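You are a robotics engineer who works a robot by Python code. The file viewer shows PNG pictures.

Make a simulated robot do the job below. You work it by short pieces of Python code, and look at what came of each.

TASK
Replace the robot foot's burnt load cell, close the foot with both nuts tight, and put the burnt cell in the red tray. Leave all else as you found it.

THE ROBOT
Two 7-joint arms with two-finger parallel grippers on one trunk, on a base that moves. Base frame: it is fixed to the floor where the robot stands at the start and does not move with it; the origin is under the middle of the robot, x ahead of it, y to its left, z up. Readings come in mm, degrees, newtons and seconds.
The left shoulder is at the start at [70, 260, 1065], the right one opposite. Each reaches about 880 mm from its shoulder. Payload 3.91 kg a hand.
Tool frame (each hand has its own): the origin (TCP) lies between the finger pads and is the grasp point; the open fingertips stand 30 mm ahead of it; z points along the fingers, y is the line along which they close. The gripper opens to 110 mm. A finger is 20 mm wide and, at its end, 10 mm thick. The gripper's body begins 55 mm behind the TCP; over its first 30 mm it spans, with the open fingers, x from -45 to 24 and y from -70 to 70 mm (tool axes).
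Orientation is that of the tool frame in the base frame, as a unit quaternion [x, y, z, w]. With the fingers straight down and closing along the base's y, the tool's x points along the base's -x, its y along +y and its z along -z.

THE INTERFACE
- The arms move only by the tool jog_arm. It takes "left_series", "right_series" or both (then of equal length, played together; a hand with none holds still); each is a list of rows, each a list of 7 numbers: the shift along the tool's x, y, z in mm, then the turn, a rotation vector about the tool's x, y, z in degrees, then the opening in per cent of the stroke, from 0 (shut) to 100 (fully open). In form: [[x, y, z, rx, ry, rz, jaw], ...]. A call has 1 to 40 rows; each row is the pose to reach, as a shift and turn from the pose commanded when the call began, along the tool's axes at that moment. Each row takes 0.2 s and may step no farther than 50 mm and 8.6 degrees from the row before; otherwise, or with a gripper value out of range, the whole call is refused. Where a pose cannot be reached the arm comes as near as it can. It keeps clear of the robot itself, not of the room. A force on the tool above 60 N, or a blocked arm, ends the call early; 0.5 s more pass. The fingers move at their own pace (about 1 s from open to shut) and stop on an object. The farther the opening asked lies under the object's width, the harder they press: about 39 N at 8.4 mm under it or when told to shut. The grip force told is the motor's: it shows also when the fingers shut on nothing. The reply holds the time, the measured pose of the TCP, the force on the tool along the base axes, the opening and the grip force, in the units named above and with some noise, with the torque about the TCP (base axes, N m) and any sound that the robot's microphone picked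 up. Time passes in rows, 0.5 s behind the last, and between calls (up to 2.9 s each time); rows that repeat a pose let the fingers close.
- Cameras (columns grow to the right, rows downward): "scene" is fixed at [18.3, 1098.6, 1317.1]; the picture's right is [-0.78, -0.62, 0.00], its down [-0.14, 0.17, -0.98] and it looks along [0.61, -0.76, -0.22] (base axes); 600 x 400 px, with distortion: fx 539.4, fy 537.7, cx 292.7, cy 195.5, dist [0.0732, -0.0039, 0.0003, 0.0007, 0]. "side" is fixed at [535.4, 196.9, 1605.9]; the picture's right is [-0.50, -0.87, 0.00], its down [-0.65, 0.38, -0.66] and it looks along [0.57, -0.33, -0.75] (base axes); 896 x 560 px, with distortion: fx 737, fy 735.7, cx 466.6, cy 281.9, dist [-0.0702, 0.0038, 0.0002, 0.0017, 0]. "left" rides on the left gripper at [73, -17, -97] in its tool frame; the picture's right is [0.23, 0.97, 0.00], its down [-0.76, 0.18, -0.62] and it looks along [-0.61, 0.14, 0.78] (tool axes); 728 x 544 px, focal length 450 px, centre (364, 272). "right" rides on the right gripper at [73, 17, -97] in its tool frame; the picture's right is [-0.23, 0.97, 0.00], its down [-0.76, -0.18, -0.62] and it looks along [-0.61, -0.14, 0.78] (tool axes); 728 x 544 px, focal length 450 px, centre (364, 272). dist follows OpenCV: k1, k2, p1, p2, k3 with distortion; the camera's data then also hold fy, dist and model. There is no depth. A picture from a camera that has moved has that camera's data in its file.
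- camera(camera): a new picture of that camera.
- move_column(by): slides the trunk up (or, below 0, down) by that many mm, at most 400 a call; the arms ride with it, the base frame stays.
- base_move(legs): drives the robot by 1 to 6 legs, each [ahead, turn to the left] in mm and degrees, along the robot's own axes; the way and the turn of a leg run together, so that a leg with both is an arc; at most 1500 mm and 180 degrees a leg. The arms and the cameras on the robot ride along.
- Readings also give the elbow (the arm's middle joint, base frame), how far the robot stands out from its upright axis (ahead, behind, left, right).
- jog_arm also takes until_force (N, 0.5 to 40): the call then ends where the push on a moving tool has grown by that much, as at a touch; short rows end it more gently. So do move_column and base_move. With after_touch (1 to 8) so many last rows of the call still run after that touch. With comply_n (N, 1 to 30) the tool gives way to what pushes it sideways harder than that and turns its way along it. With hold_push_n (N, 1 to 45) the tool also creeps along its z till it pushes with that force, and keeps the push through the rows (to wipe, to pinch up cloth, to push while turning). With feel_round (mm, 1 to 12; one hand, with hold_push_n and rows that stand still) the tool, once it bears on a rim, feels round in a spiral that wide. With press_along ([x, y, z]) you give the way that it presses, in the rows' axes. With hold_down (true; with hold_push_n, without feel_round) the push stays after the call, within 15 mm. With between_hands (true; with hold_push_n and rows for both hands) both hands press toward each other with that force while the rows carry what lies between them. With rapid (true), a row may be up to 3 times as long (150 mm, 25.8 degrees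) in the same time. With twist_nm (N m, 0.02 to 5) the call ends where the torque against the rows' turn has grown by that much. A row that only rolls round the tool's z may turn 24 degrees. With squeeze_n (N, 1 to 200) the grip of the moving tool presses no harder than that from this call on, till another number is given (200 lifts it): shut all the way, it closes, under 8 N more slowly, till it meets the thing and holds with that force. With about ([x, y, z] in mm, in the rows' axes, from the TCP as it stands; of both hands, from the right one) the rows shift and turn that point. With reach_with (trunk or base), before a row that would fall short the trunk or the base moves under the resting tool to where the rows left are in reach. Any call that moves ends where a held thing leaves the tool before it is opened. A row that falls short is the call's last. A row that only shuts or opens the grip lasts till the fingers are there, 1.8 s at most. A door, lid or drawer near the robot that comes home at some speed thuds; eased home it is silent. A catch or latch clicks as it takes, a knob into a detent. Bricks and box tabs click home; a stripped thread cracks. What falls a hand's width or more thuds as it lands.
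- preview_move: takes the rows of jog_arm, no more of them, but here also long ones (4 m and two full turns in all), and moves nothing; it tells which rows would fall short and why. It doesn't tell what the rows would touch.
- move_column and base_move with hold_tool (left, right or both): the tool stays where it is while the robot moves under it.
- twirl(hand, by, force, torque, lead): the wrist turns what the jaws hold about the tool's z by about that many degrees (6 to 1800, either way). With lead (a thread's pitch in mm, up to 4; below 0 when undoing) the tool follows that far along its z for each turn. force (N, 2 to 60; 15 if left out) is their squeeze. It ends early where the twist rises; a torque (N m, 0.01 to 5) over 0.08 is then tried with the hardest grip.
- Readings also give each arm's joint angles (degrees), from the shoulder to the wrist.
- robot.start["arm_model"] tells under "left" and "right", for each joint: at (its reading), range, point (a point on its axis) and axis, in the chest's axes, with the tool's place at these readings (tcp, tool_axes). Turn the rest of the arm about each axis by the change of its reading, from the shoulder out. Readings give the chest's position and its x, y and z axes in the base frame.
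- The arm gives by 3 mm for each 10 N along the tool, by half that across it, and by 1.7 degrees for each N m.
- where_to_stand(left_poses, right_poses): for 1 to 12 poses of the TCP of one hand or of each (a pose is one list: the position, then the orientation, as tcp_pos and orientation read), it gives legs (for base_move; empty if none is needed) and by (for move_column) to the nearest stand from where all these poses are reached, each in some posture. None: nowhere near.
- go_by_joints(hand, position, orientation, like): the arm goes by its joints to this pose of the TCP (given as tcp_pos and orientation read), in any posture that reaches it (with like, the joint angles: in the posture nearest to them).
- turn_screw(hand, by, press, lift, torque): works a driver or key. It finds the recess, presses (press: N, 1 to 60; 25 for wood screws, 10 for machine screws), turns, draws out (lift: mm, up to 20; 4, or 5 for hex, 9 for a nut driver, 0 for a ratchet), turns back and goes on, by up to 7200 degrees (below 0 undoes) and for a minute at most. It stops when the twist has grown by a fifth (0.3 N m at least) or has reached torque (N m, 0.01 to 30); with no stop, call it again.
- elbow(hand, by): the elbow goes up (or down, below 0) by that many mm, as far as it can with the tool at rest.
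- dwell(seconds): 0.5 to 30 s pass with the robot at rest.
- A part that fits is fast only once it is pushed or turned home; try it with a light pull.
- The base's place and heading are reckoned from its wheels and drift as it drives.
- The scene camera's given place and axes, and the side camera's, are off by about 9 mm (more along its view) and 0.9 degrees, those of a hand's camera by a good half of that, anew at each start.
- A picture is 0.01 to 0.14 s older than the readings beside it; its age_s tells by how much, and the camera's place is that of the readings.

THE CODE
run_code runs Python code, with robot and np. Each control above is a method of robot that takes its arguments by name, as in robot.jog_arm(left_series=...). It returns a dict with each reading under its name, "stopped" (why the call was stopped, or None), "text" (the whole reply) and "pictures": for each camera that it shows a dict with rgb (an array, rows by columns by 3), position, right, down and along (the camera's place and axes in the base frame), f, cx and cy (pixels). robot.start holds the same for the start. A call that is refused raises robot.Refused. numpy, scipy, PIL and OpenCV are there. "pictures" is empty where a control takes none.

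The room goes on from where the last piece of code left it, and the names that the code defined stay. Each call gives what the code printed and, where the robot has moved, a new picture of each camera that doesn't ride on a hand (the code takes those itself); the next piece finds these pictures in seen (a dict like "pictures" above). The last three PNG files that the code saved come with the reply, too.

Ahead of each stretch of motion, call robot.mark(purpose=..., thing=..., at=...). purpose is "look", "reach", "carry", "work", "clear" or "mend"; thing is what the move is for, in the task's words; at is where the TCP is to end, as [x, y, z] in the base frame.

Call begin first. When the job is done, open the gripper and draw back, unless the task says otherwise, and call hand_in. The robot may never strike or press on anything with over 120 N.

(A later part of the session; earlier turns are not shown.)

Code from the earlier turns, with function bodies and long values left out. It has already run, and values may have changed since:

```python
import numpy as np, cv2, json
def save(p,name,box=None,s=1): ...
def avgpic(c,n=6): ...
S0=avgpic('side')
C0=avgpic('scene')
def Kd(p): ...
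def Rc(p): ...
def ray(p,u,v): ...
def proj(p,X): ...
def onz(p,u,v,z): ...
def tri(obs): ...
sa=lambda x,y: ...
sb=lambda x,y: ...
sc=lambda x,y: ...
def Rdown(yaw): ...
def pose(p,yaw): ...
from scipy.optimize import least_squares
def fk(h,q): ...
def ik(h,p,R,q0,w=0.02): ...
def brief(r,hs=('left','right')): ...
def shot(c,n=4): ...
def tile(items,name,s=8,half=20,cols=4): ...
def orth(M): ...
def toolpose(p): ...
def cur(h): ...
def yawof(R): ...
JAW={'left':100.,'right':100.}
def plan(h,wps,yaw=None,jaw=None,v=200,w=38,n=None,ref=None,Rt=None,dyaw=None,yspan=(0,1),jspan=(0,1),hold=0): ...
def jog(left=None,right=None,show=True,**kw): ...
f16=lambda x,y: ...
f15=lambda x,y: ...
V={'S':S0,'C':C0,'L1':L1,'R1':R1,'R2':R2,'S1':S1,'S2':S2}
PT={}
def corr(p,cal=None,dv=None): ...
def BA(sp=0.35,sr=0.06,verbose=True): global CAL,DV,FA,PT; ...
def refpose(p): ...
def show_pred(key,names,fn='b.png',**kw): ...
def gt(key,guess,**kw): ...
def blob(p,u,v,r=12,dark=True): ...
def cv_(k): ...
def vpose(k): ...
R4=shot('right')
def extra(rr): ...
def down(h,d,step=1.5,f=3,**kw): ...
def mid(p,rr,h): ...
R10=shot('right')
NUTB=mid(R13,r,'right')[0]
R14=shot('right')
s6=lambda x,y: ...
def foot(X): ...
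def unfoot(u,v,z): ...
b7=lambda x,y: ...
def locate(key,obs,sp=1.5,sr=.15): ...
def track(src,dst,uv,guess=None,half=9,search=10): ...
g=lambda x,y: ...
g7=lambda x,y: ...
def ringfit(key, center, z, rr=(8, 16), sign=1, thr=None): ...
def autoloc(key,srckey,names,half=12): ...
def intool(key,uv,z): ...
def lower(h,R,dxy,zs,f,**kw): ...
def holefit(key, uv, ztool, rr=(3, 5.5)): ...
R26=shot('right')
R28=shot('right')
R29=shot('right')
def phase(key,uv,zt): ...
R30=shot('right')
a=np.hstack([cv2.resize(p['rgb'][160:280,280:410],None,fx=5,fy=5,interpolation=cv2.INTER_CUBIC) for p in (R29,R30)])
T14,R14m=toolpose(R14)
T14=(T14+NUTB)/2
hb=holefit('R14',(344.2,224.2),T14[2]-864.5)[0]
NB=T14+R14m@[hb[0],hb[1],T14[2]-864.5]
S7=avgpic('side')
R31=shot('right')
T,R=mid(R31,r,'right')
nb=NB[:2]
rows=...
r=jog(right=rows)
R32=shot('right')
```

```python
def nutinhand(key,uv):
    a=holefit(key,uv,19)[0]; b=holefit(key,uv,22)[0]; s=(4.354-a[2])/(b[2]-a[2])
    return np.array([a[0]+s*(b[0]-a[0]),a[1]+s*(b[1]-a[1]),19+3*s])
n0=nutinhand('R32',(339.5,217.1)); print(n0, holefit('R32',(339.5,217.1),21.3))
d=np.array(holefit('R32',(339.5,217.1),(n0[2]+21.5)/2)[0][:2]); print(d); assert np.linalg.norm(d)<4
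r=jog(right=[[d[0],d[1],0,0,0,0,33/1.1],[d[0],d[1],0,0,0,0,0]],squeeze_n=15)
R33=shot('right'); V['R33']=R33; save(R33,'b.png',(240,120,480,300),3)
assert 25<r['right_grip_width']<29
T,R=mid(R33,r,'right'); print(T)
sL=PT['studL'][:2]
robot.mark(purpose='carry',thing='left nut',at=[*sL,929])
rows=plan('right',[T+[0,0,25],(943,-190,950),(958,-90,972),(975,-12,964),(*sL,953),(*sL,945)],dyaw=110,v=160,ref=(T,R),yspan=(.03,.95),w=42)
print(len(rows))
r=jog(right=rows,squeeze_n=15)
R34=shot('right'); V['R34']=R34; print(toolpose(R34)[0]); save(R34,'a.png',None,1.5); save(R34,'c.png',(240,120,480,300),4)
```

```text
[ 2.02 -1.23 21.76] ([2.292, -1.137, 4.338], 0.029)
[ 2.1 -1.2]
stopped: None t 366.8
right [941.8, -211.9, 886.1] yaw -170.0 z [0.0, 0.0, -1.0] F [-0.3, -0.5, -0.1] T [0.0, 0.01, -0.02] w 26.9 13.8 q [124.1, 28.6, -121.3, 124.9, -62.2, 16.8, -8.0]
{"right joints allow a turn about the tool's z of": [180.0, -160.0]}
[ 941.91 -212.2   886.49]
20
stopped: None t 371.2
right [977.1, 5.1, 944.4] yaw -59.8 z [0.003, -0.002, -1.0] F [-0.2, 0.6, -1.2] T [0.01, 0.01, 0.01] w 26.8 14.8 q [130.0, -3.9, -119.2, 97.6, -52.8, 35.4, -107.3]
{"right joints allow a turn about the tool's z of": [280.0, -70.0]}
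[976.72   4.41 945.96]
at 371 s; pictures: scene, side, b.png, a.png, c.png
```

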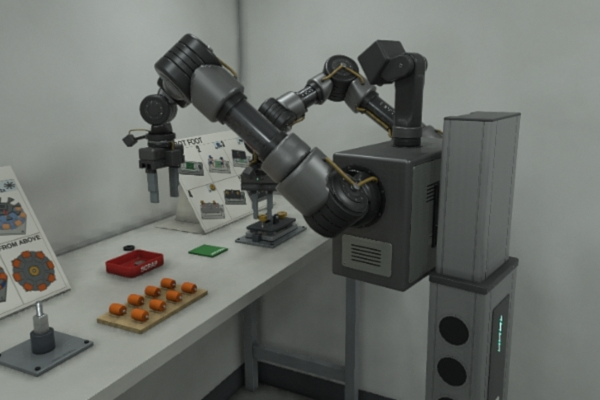

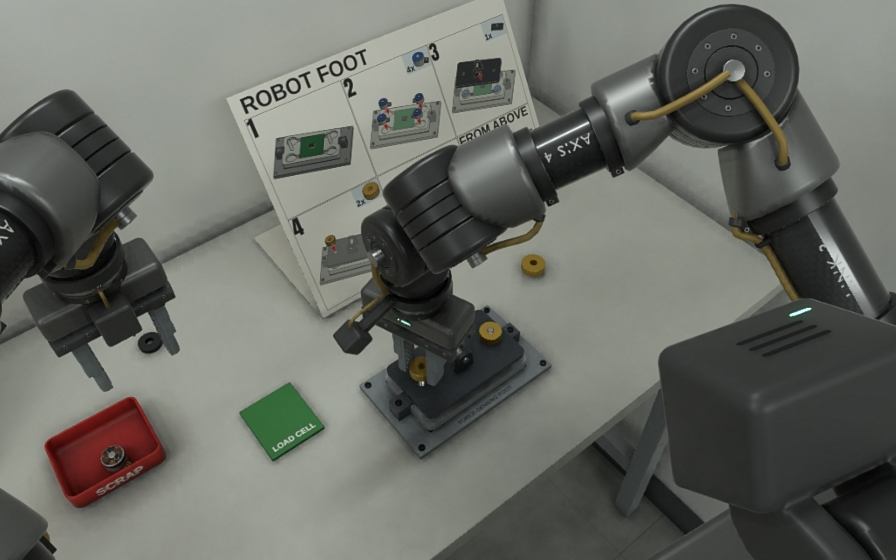

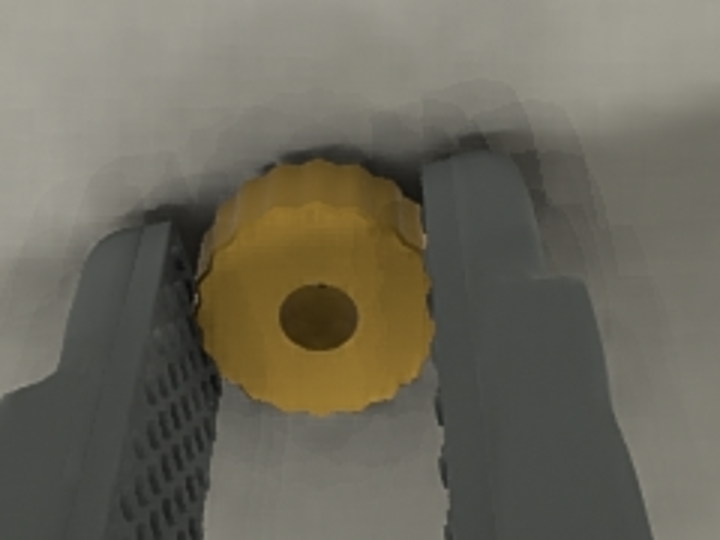

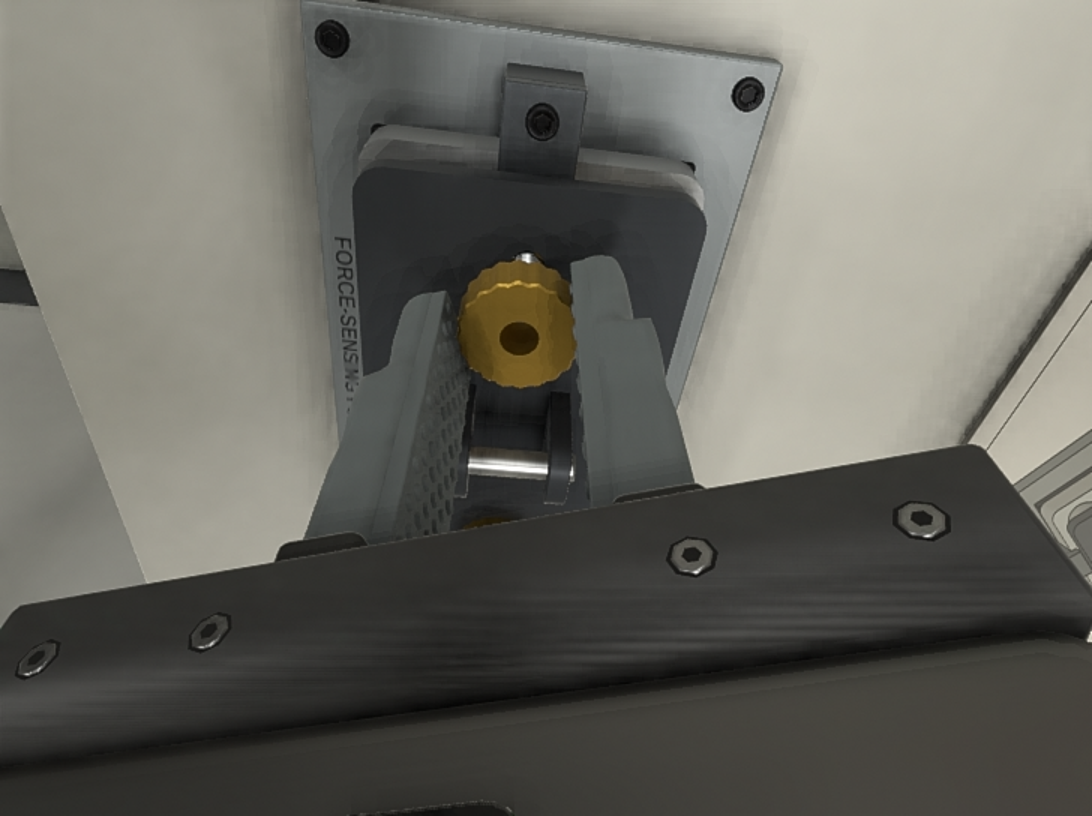

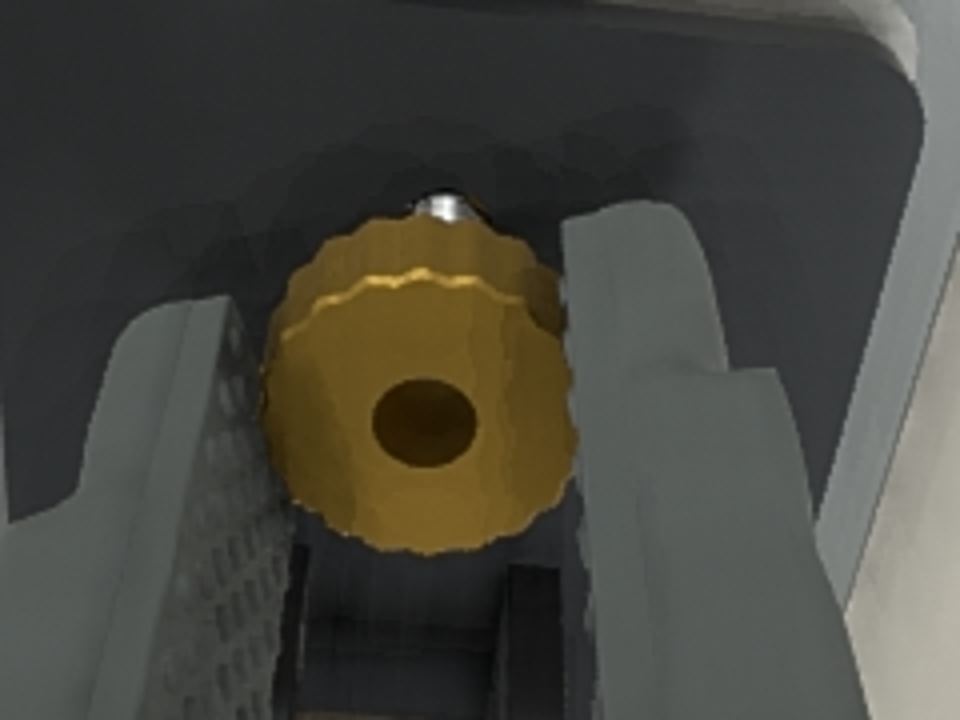

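```python
ob=[('scrNL',*blob(R34,*f15(332,38),16)[:2]),('scrFL',*blob(R34,*f15(748,94),16)[:2]),('blkL',*blob(R34,*f15(542,122),15)[:2])]; print(ob)
T,R=locate('R34',ob,sp=.9)
for k in ('R33','R34'): print(k,nutinhand(k,(345.6,225.3)))
nh=(nutinhand('R33',(345.6,225.3))+nutinhand('R34',(345.6,225.3)))/2
print(holefit('R34',(345.6,225.3),22))
X=T+R@(nh+[0,0,13]); dl=PT['studL']-X; print(X,dl)
```

```text
[('scrNL', 221.10394795735678, 25.56739679972331), ('scrFL', 498.244681040446, 62.43042882283528), ('blkL', 361.0639394124349, 81.02978515625)]
R34 dv [-0.8   0.16 -0.42 -0.02  0.02  0.  ] res [ 0.1  0.1 -0.1  0.2 -0.1 -0.4] pose [975.92   4.56 945.54] -59.84
R33 [-0.91  0.18 20.78]
R34 [-1.59 -0.03 21.91]
([-1.644, -0.051, 4.357], 0.027)
[976.66   3.49 911.2 ] [ 1.38  0.05 -5.07]
at 371 s; pictures: none, as the robot has not moved
```

```python
nh=np.array([-1.45,0,21.6]); X=T+R@(nh+[0,0,13]); dl=PT['studL']-X; print(dl)
r=lower('right',R,dl[:2],[.5,1.5,2.7,4,5.2,6.5,8,9.7,11.5,13,14.4,15.6,16.8,18],3.5,squeeze_n=15)
R35=shot('right'); V['R35']=R35; print(toolpose(R35)[0]); save(R35,'c.png',(240,120,480,300),4)
T,R=autoloc('R35','R34',['scrNL','scrFL','blkL'],half=13); print(nutinhand('R35',(345.6,225.3))); X=T+R@(nh+[0,0,13]); print(PT['studL']-X)
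```

```text
[ 1.34  0.26 -4.81]
stopped: stopped in row 13 (right hand): the force on the tool changed by as much as was asked; the commanded pose now lies on the row's line, as far along as the tool got t 374.3
right [978.5, 3.5, 928.6] yaw -59.8 z [0.003, 0.001, -1.0] F [0.3, -0.5, 0.1] T [-0.03, 0.07, 0.01] w 26.8 14.0 q [128.4, -4.2, -119.9, 97.8, -52.4, 33.7, -107.1]
{"right joints allow a turn about the tool's z of": [280.0, -70.0], 'stopped in row 13 (right hand)': "the force on the tool changed by as much as was asked; the commanded pose now lies on the row's line, as far along as the tool got"}
[977.41   4.08 930.08]
scrNL [207.19  32.95   0.89]
scrFL [504.97  71.88   0.92]
blkL [357.39  91.48   0.82]
R35 dv [-0.1   0.47  0.55  0.04  0.01 -0.  ] res [ 0.  -0.3 -0.  -0.3 -0.   0.6] pose [977.31   4.55 930.64] -59.9
[-1.16  0.08 21.36]
[ 0.    0.32 10.09]
at 374 s; pictures: scene, side, c.png
```

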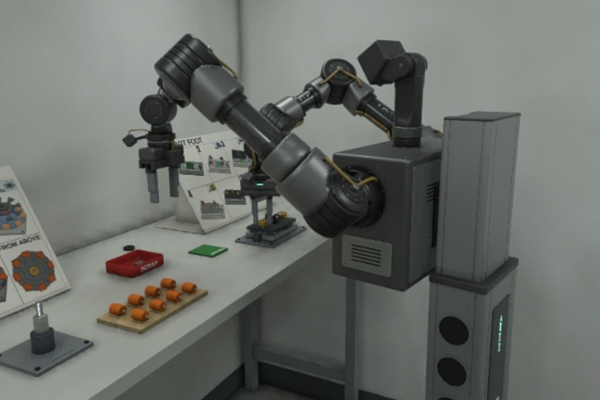

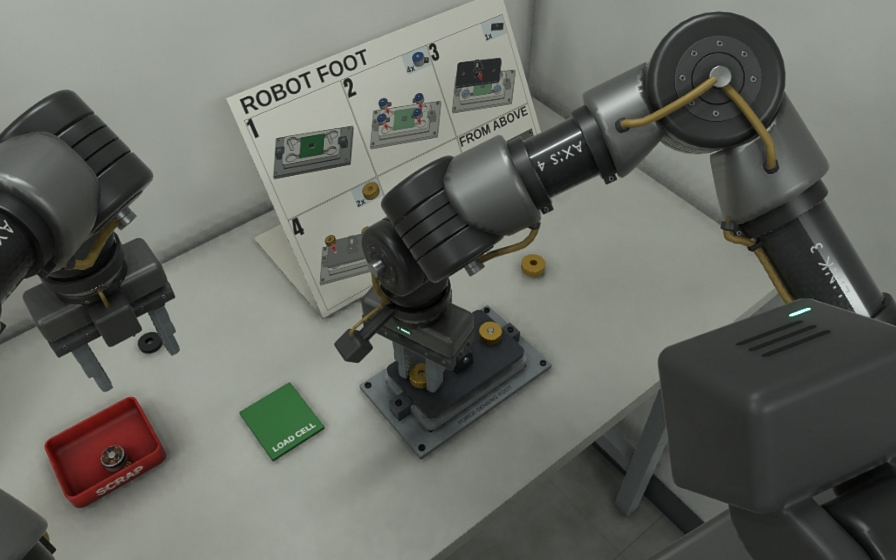

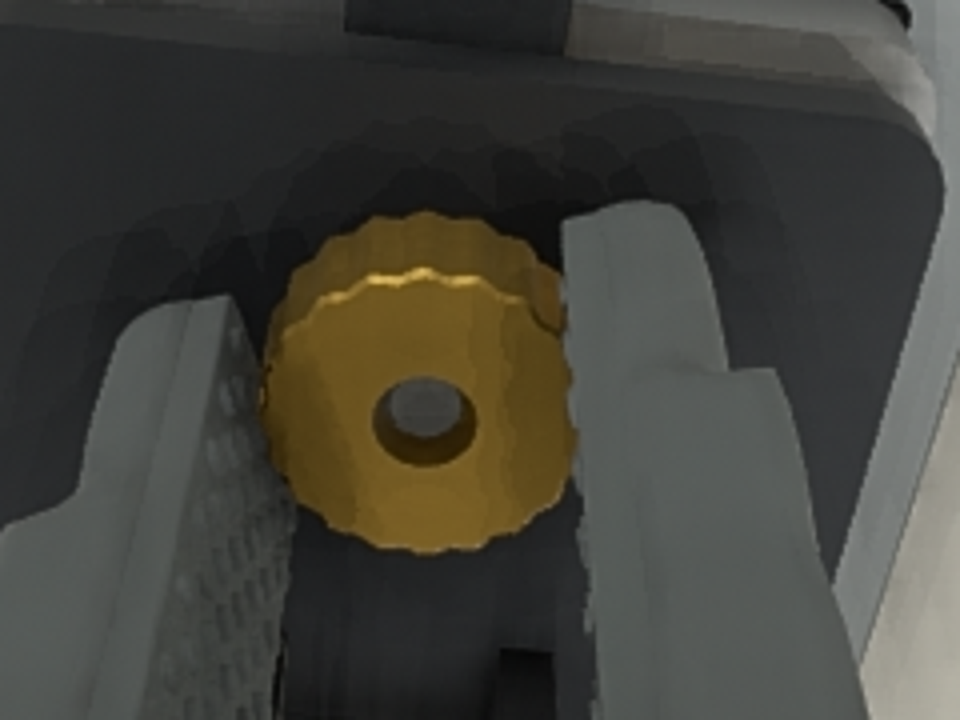

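```python
def rollseq(total,step=23.5):
    n=int(np.ceil(abs(total)/step))+1; w=np.ones(n); w[0]=w[-1]=.5; return np.cumsum(w)/w.sum()*total
def stroke(total,c=(0,0),z0=0,jaw=0,lead=1.25):
    rows=[]
    for a in rollseq(total):
        t=np.radians(a); sx=c[0]-(np.cos(t)*c[0]-np.sin(t)*c[1]); sy=c[1]-(np.sin(t)*c[0]+np.cos(t)*c[1])
        rows.append([float(sx),float(sy),float(z0+lead*a/360),0,0,float(a),jaw])
    return rows
rows=stroke(240,(-1.2,0),z0=.5)
print(robot.preview_move(right_series=rows)['text'])
robot.mark(purpose='work',thing='left nut',at=[978,3.5,926])
r=jog(right=rows,squeeze_n=15)
R36=shot('right'); V['R36']=R36; print(toolpose(R36)[0]); save(R36,'c.png',(240,120,480,300),4); save(R36,'a.png',None,1.2)
print(nutinhand('R36',(345.6,225.3)))
```

```text
every row is in reach
stopped: None t 377.2
right [978.2, 1.7, 928.5] yaw 60.0 z [-0.001, -0.003, -1.0] F [-0.9, -0.6, -0.5] T [-0.04, 0.05, 0.04] w 26.9 14.3 q [118.8, -0.9, -105.7, 95.2, -71.4, 27.3, 126.4]
{"right joints allow a turn about the tool's z of": [50.0, -300.0]}
[977.75   2.24 929.79]
[-1.32  0.07 21.68]
at 377 s; pictures: scene, side, c.png, a.png
```

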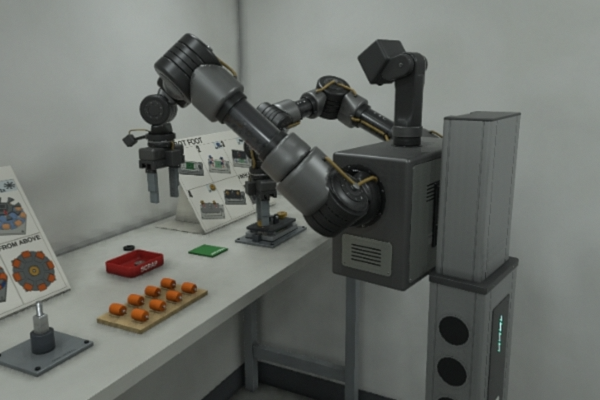

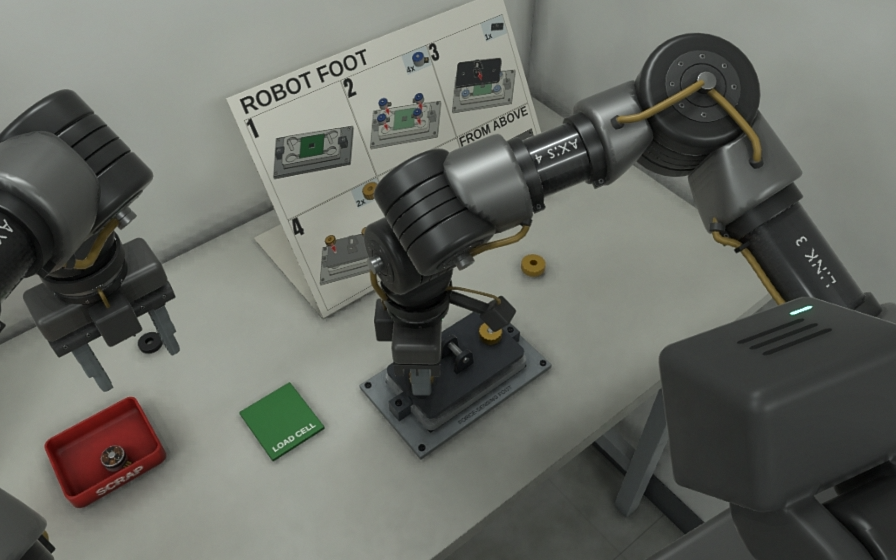

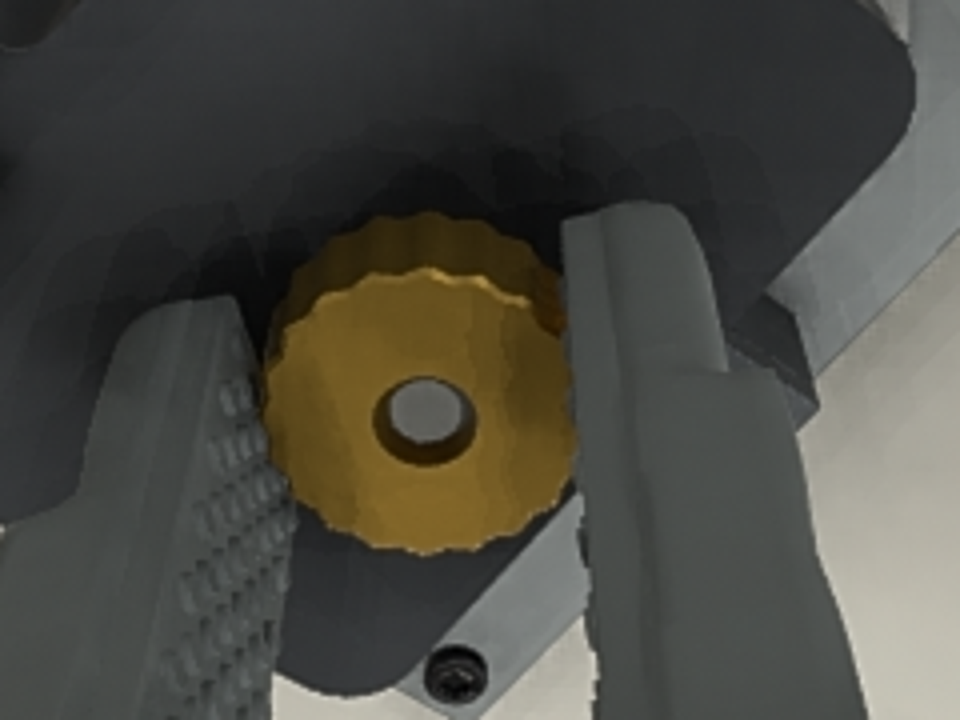

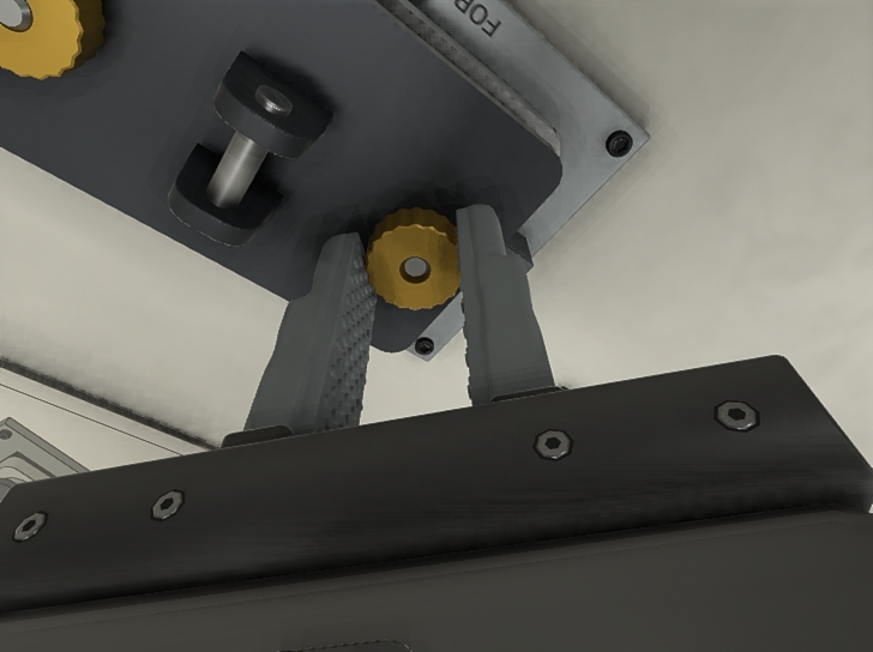

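```python
def regrip(back,dx=0,dy=0,dz=0):
    o=36.5/1.1; rows=[[0,0,0,0,0,0,o]]
    if abs(dx)+abs(dy)+abs(dz)>0: rows.append([dx,dy,dz,0,0,0,o])
    rows+=[[dx,dy,dz,0,0,-float(a),o] for a in rollseq(back)]
    rows.append([dx,dy,dz,0,0,-back,0]); return rows
def cycle(back,fwd,dx=0,dy=0,dz=0):
    rows=regrip(back,dx,dy,dz)
    return rows+[[dx,dy,dz+1.25*float(a)/360,0,0,-back+float(a),0] for a in rollseq(fwd)]
rows=cycle(275,280,dx=-1.25,dy=.05,dz=.8); print(len(rows),robot.preview_move(right_series=rows)['text'])
r=jog(right=rows,squeeze_n=15)
R37=shot('right'); V['R37']=R37; print(nutinhand('R37',(345.6,224)))
assert r['stopped'] is None and np.linalg.norm(r['right_force'])<8
r=jog(right=cycle(280,280),squeeze_n=15)
R38=shot('right'); V['R38']=R38; print(nutinhand('R38',(345.6,224)))
a=np.hstack([cv2.resize(p['rgb'][160:280,280:410],None,fx=4,fy=4,interpolation=cv2.INTER_CUBIC) for p in (R37,R38)]); save(a,'a.png')
```

```text
29 every row is in reach
stopped: None t 385.3
right [978.5, 4.7, 925.6] yaw 55.2 z [-0.002, -0.001, -1.0] F [-1.8, 0.0, 0.1] T [0.02, -0.05, 0.0] w 26.9 13.7 q [119.5, -1.2, -106.9, 95.2, -69.8, 27.8, 131.7]
{"right joints allow a turn about the tool's z of": [40.0, -290.0]}
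[-0.34 -0.11 21.18]
stopped: None t 392.7
right [978.5, 4.7, 926.0] yaw 54.9 z [-0.001, -0.003, -1.0] F [0.0, -0.8, 1.6] T [0.02, 0.0, 0.05] w 27.4 14.2 q [119.8, -1.3, -107.8, 95.4, -68.8, 28.1, 132.2]
{"right joints allow a turn about the tool's z of": [40.0, -280.0]}
[ 1.27  0.45 19.66]
at 393 s; pictures: scene, side, a.png
```

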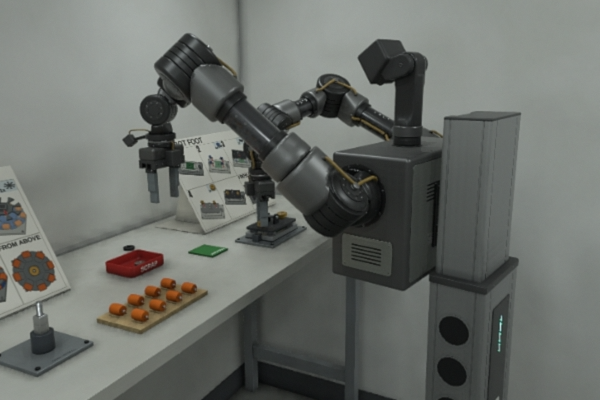

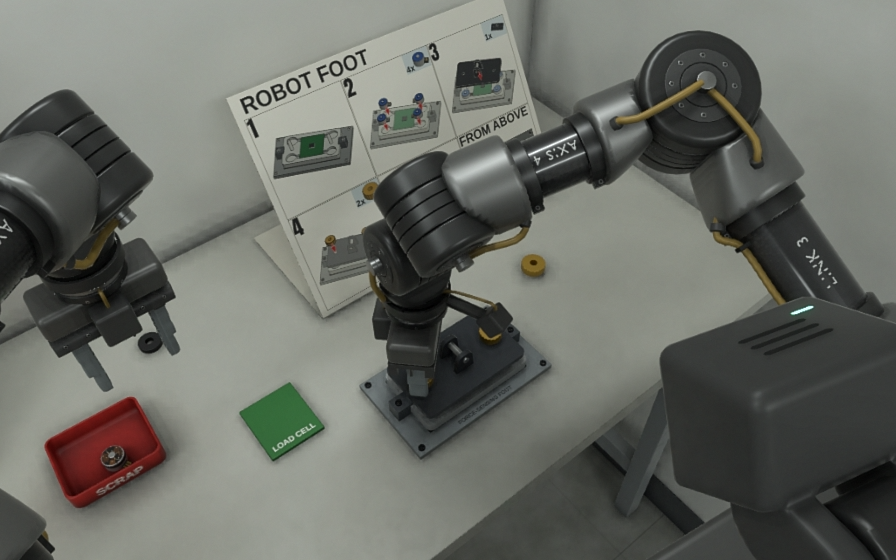

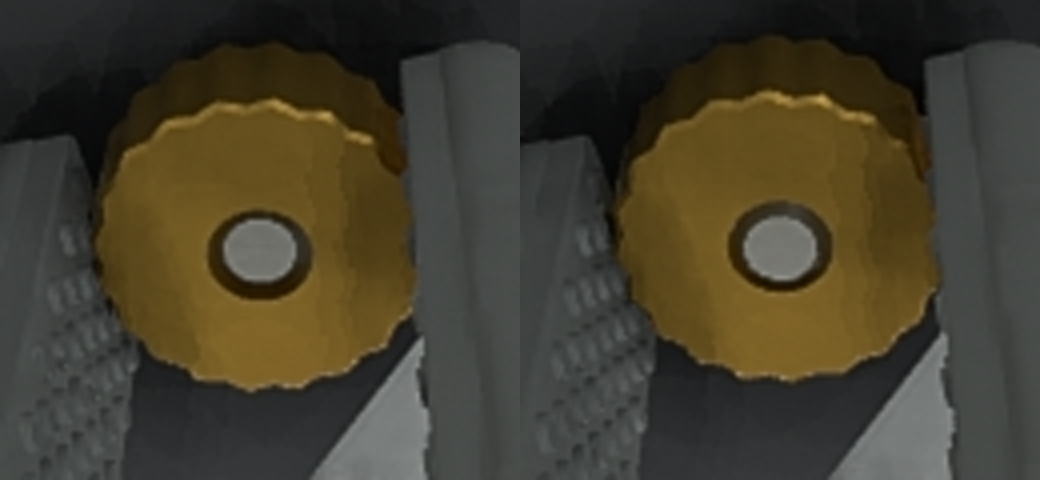

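```python
r=jog(right=regrip(280,dx=.6,dy=.1,dz=.3),squeeze_n=200)
R39=shot('right'); V['R39']=R39
rows=stroke(300); print(len(rows))
r=jog(right=rows,twist_nm=0.4)
R40=shot('right'); V['R40']=R40
a=np.hstack([cv2.resize(p['rgb'][160:280,280:410],None,fx=4,fy=4,interpolation=cv2.INTER_CUBIC) for p in (R39,R40)]); save(a,'a.png')
print(phase('R40',(345.6,224),20))
```

```text
stopped: None t 397.2
right [978.3, 4.3, 925.4] yaw -25.2 z [0.002, -0.0, -1.0] F [-1.1, -0.2, 0.3] T [-0.03, 0.0, 0.01] w 26.5 39.3 q [132.8, -6.8, -127.8, 99.2, -40.8, 35.6, -137.7]
{"right joints allow a turn about the tool's z of": [320.0, -40.0]}
14
stopped: None t 400.5
right [978.6, 2.9, 925.5] yaw 35.7 z [-0.001, 0.002, -1.0] F [1.1, 2.0, 0.0] T [-0.11, -0.08, 0.39] w 26.5 39.3 q [118.6, -0.7, -105.9, 95.6, -70.7, 26.8, 151.0]
{"right joints allow a turn about the tool's z of": [20.0, -300.0]}
(20, np.float64(1.9), 'world', np.float64(15.9))
at 400 s; pictures: scene, side, a.png
```

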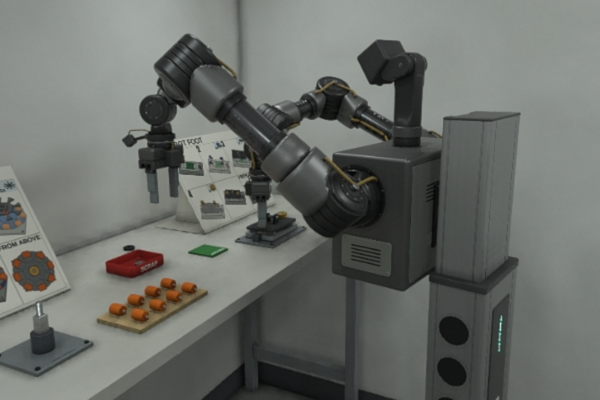

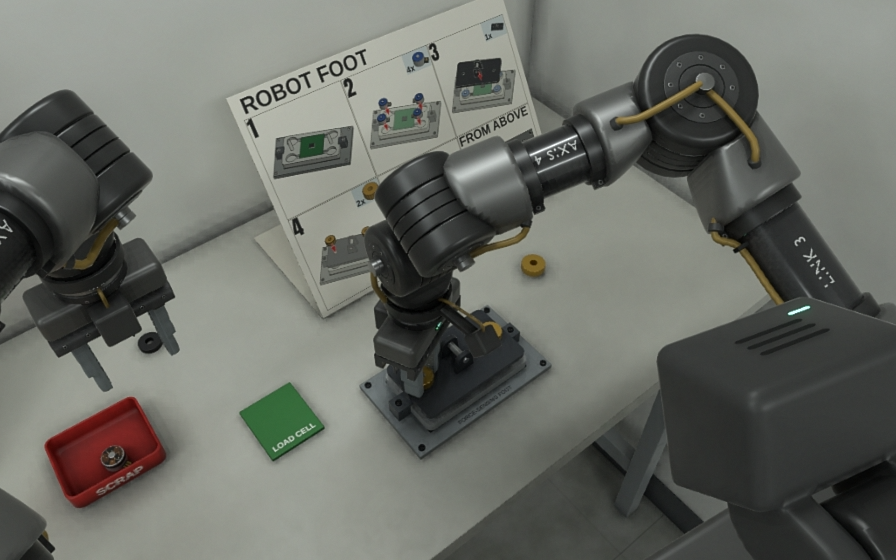

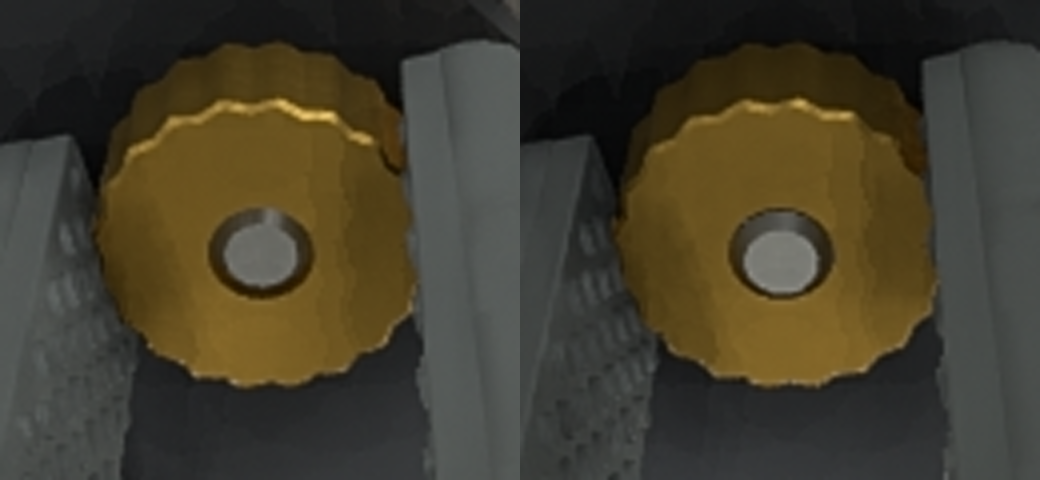

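```python
r=jog(right=[[0,0,0,0,0,a,0] for a in (2,4,6,8,10,12,14)],twist_nm=0.17)
R41=shot('right'); V['R41']=R41
a=np.hstack([cv2.resize(p['rgb'][160:280,280:410],None,fx=4,fy=4,interpolation=cv2.INTER_CUBIC) for p in (R40,R41)]); save(a,'a.png')
print(phase('R41',(345.6,224),20))
```

```text
stopped: None t 402.1
right [977.1, 3.2, 925.8] yaw 21.5 z [-0.0, 0.002, -1.0] F [-0.5, 1.3, -0.1] T [-0.06, -0.01, 0.24] w 26.5 39.1 q [118.0, -0.6, -104.9, 95.5, -71.9, 26.3, 165.1]
{"right joints allow a turn about the tool's z of": [10.0, -310.0]}
(20, np.float64(8.5), 'world', np.float64(12.9))
at 402 s; pictures: scene, side, a.png
```

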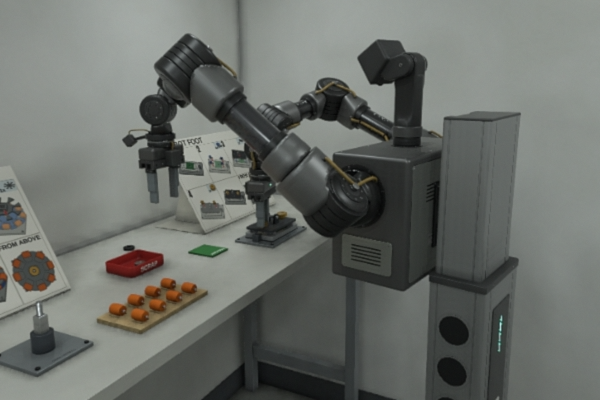

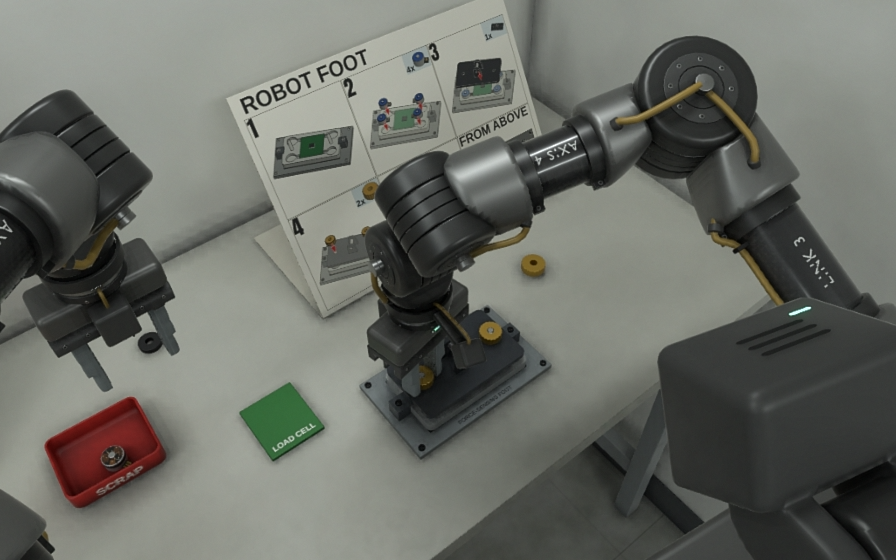

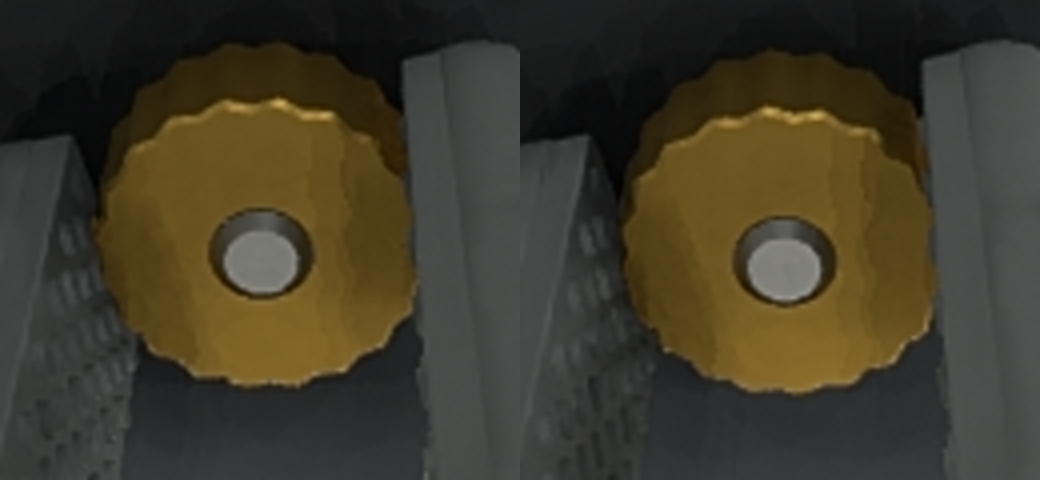

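```python
robot.mark(purpose='clear',thing='left nut',at=[990,-230,1040])
r=jog(right=[[0,0,0,0,0,0,39/1.1]])
R42=shot('right'); V['R42']=R42
def protr(key,uv,zt):
    p=V[key]; c=np.array(holefit(key,uv,zt)[0][:2]); a=p['rgb'].astype(np.float32)[...,2]
    T,R=vpose(key); u0=proj(cv_(key),T+R@[c[0],c[1],zt-1.2]); pts=[]
    for th in np.radians(np.arange(0,360,5)):
        rs=np.arange(4,11.5,.03); u=(u0[0]+rs*np.cos(th)).astype(np.float32); v=(u0[1]+.86*rs*np.sin(th)).astype(np.float32)
        val=cv2.remap(a,u[None],v[None],cv2.INTER_CUBIC)[0]; j=np.argmin(np.gradient(cv2.GaussianBlur(val[None],(0,0),8)[0])); pts.append((u[j],v[j]))
    def f(x): return np.array([np.linalg.norm(intool(key,w,zt-x[0])[:2]-c) for w in pts])-x[1]
    return np.round(least_squares(f,[1.2,3],loss='soft_l1',f_scale=.05).x,2)
for k,uv,z in (('R4',(344.4,224),20.9),('R31',(344.7,225.8),18.5),('R10',(346,223.25),22),('R42',(345.6,224.5),20.3)): print(k,protr(k,uv,z),phase(k,uv,z))
a=np.hstack([cv2.resize(p['rgb'][170:270,295:400],None,fx=3,fy=3,interpolation=cv2.INTER_CUBIC) for p in (R4,R31,R10,R42)]); save(a,'a.png')
```

```text
stopped: None t 403.6
right [977.5, 3.3, 925.5] yaw 21.0 z [-0.0, 0.002, -1.0] F [1.0, 0.1, 0.6] T [-0.03, 0.03, 0.02] w 38.6 0.0 q [117.9, -0.7, -104.9, 95.3, -72.0, 26.3, 165.5]
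{'left_mean force': [0.19, -0.32, -0.01], 'right_mean force': [-0.02, 0.07, -0.32], "right joints allow a turn about the tool's z of": [10.0, -310.0]}
R4 [1.21 3.05] (20, np.float64(9.0), 'world', np.float64(0.8))
R31 [1.41 3.03] (20, np.float64(-6.9), 'world', np.float64(10.8))
R10 [1.22 3.02] (20, np.float64(-0.8), 'world', np.float64(1.0))
R42 [1.25 3.02] (20, np.float64(7.7), 'world', np.float64(13.3))
at 404 s; pictures: scene, side, a.png
```

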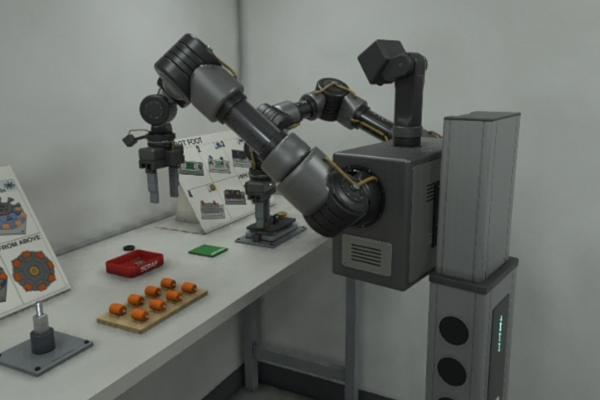

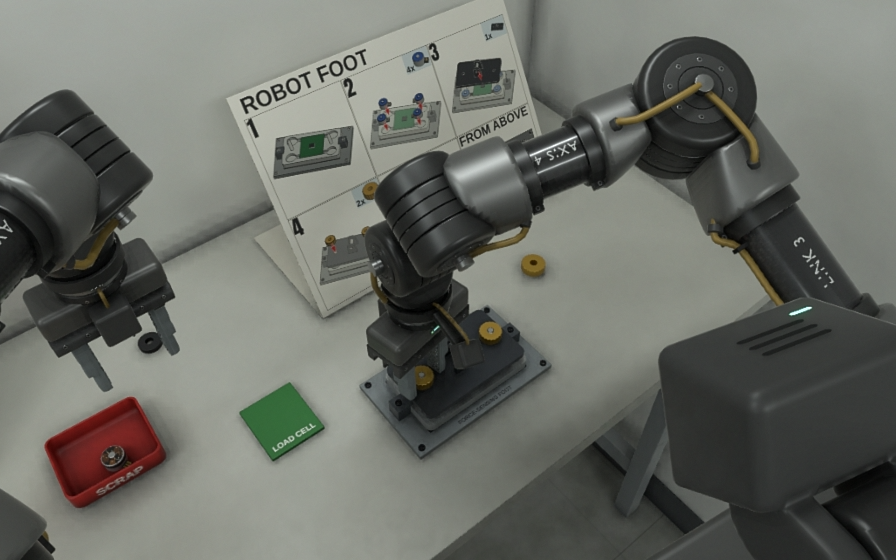

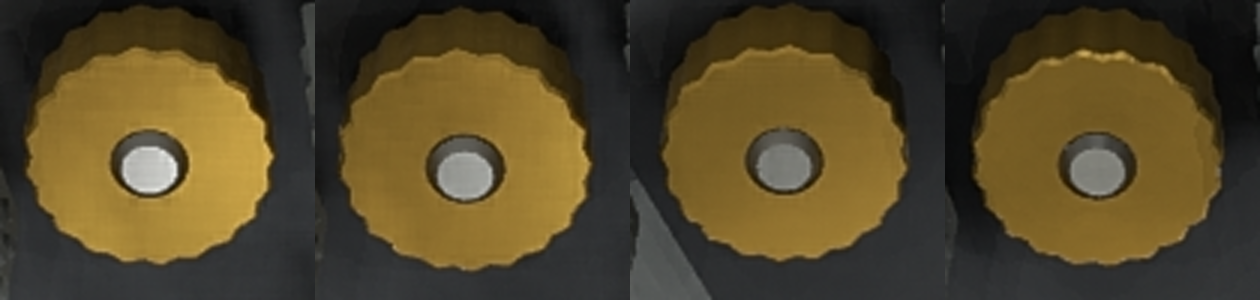

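```python
print(nutinhand('R42',(345.6,224.5)))
robot.mark(purpose='work',thing='left nut',at=[978,3.5,923])
JAW['right']=39/1.1
o=37/1.1; back=62
rows=[[0,0,2.4*a/back,0,0,-float(a),o] for a in rollseq(back)]+[[0,0,2.4,0,0,-back,0]]
r=jog(right=rows,squeeze_n=200)
R43=shot('right'); V['R43']=R43; print(phase('R43',(345.6,228),18))
r=jog(right=[[0,0,0,0,0,float(a),0] for a in np.arange(2,37,2)],twist_nm=0.5)
R44=shot('right'); V['R44']=R44; print(phase('R44',(345.6,228),18),protr('R44',(345.6,228),18))
a=np.hstack([cv2.resize(p['rgb'][160:280,280:410],None,fx=4,fy=4,interpolation=cv2.INTER_CUBIC) for p in (R43,R44)]); save(a,'a.png')
```

```text
[-0.69  0.09 20.83]
stopped: None t 405.2
right [978.0, 3.3, 921.4] yaw 82.9 z [0.003, 0.005, -1.0] F [1.1, 0.4, 0.8] T [-0.12, 0.06, 0.08] w 26.8 39.5 q [122.1, -1.7, -111.6, 96.9, -63.3, 29.0, 106.3]
{"right joints allow a turn about the tool's z of": [70.0, -250.0]}
(20, np.float64(-2.3), 'world', np.float64(13.4))
stopped: stopped in row 12 (right hand): the torque grew by the amount asked; the commanded pose is now the measured one t 409.9
right [978.1, 3.7, 921.3] yaw 62.7 z [-0.001, 0.002, -1.0] F [0.0, -0.2, -0.4] T [0.02, 0.03, -0.13] w 26.5 39.0 q [120.4, -1.4, -109.2, 96.1, -66.8, 28.1, 125.3]
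{"right joints allow a turn about the tool's z of": [50.0, -270.0], 'stopped in row 12 (right hand)': 'the torque grew by the amount asked; the commanded pose is now the measured one'}
(20, np.float64(2.0), 'world', np.float64(6.7)) [1.24 3.01]
at 410 s; pictures: scene, side, a.png
```

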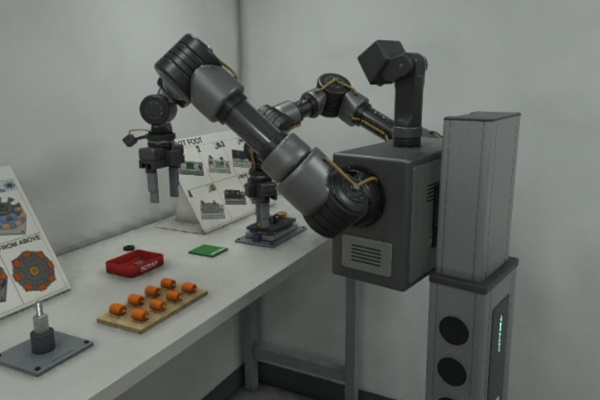

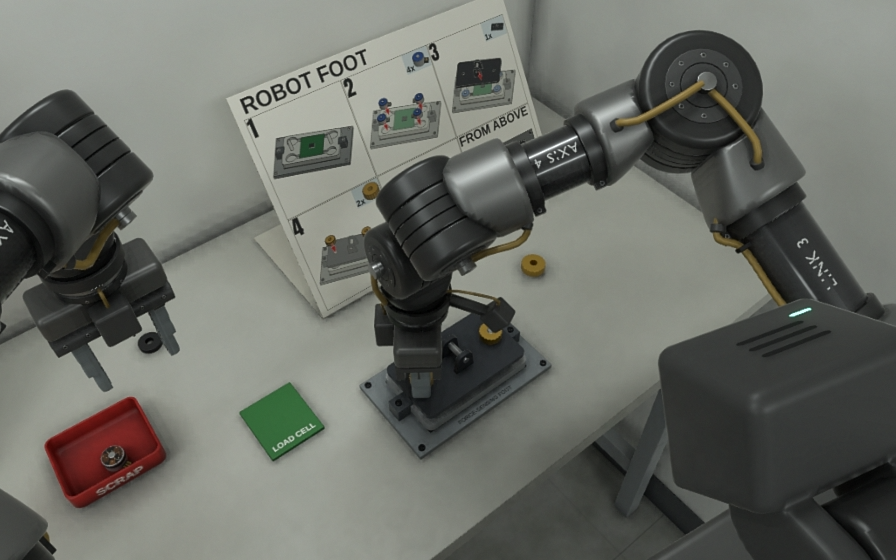

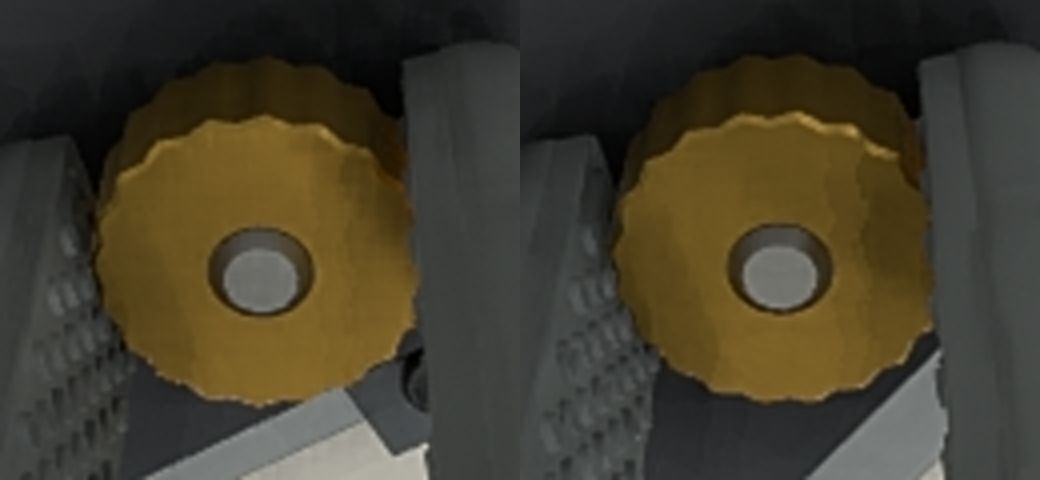

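```python
robot.mark(purpose='clear',thing='left nut',at=[985,-225,1045])
r=jog(right=[[0,0,0,0,0,0,39/1.1]],show=False)
R45=shot('right'); V['R45']=R45; print(phase('R45',(345.6,228),18),protr('R45',(345.6,228),18))
T,R=mid(R45,r,'right')
rows=plan('right',[T+[0,0,25],(979,-15,990),(985,-225,1045)],v=190,ref=(T,R),jaw=80,jspan=(.45,1))
print(len(rows),robot.preview_move(right_series=rows)['text'])
r=jog(right=rows); brief(r,['left'])
S8=avgpic('side'); C3=avgpic('scene')
a=np.hstack([cv2.resize(p['rgb'][245:470,345:570],None,fx=3,fy=3,interpolation=cv2.INTER_CUBIC) for p in (S0,S8)]); save(a,'a.png')
a=np.hstack([cv2.resize(p['rgb'][195:260,225:315],None,fx=7,fy=7,interpolation=cv2.INTER_CUBIC) for p in (C0,C3)]); save(a,'b.png')
a=np.hstack([cv2.resize(p['rgb'][320:520,30:340],None,fx=2,fy=2,interpolation=cv2.INTER_CUBIC) for p in (S0,S8)]); save(a,'c.png')
```

```text
(20, np.float64(2.1), 'world', np.float64(6.7)) [1.27 3.02]
11 every row is in reach
stopped: None t 413.1
right [986.0, -224.7, 1043.7] yaw 63.2 z [-0.0, 0.004, -1.0] F [-0.1, -0.4, 0.0] T [0.01, 0.01, 0.04] w 80.4 0.1 q [139.9, 26.3, -120.3, 105.6, -73.3, 40.7, 100.2]
{"right joints allow a turn about the tool's z of": [70.0, -280.0]}
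stopped: None t 413.1
left [1057.5, 273.3, 1040.1] yaw -170.2 z [0.004, -0.002, -1.0] F [0.0, 0.3, 0.5] T [0.0, -0.02, 0.02] w 59.8 0.1 q [138.9, 22.2, -135.1, 88.4, -69.8, 44.8, -24.1]
at 413 s; pictures: scene, side, a.png, b.png, c.png
```

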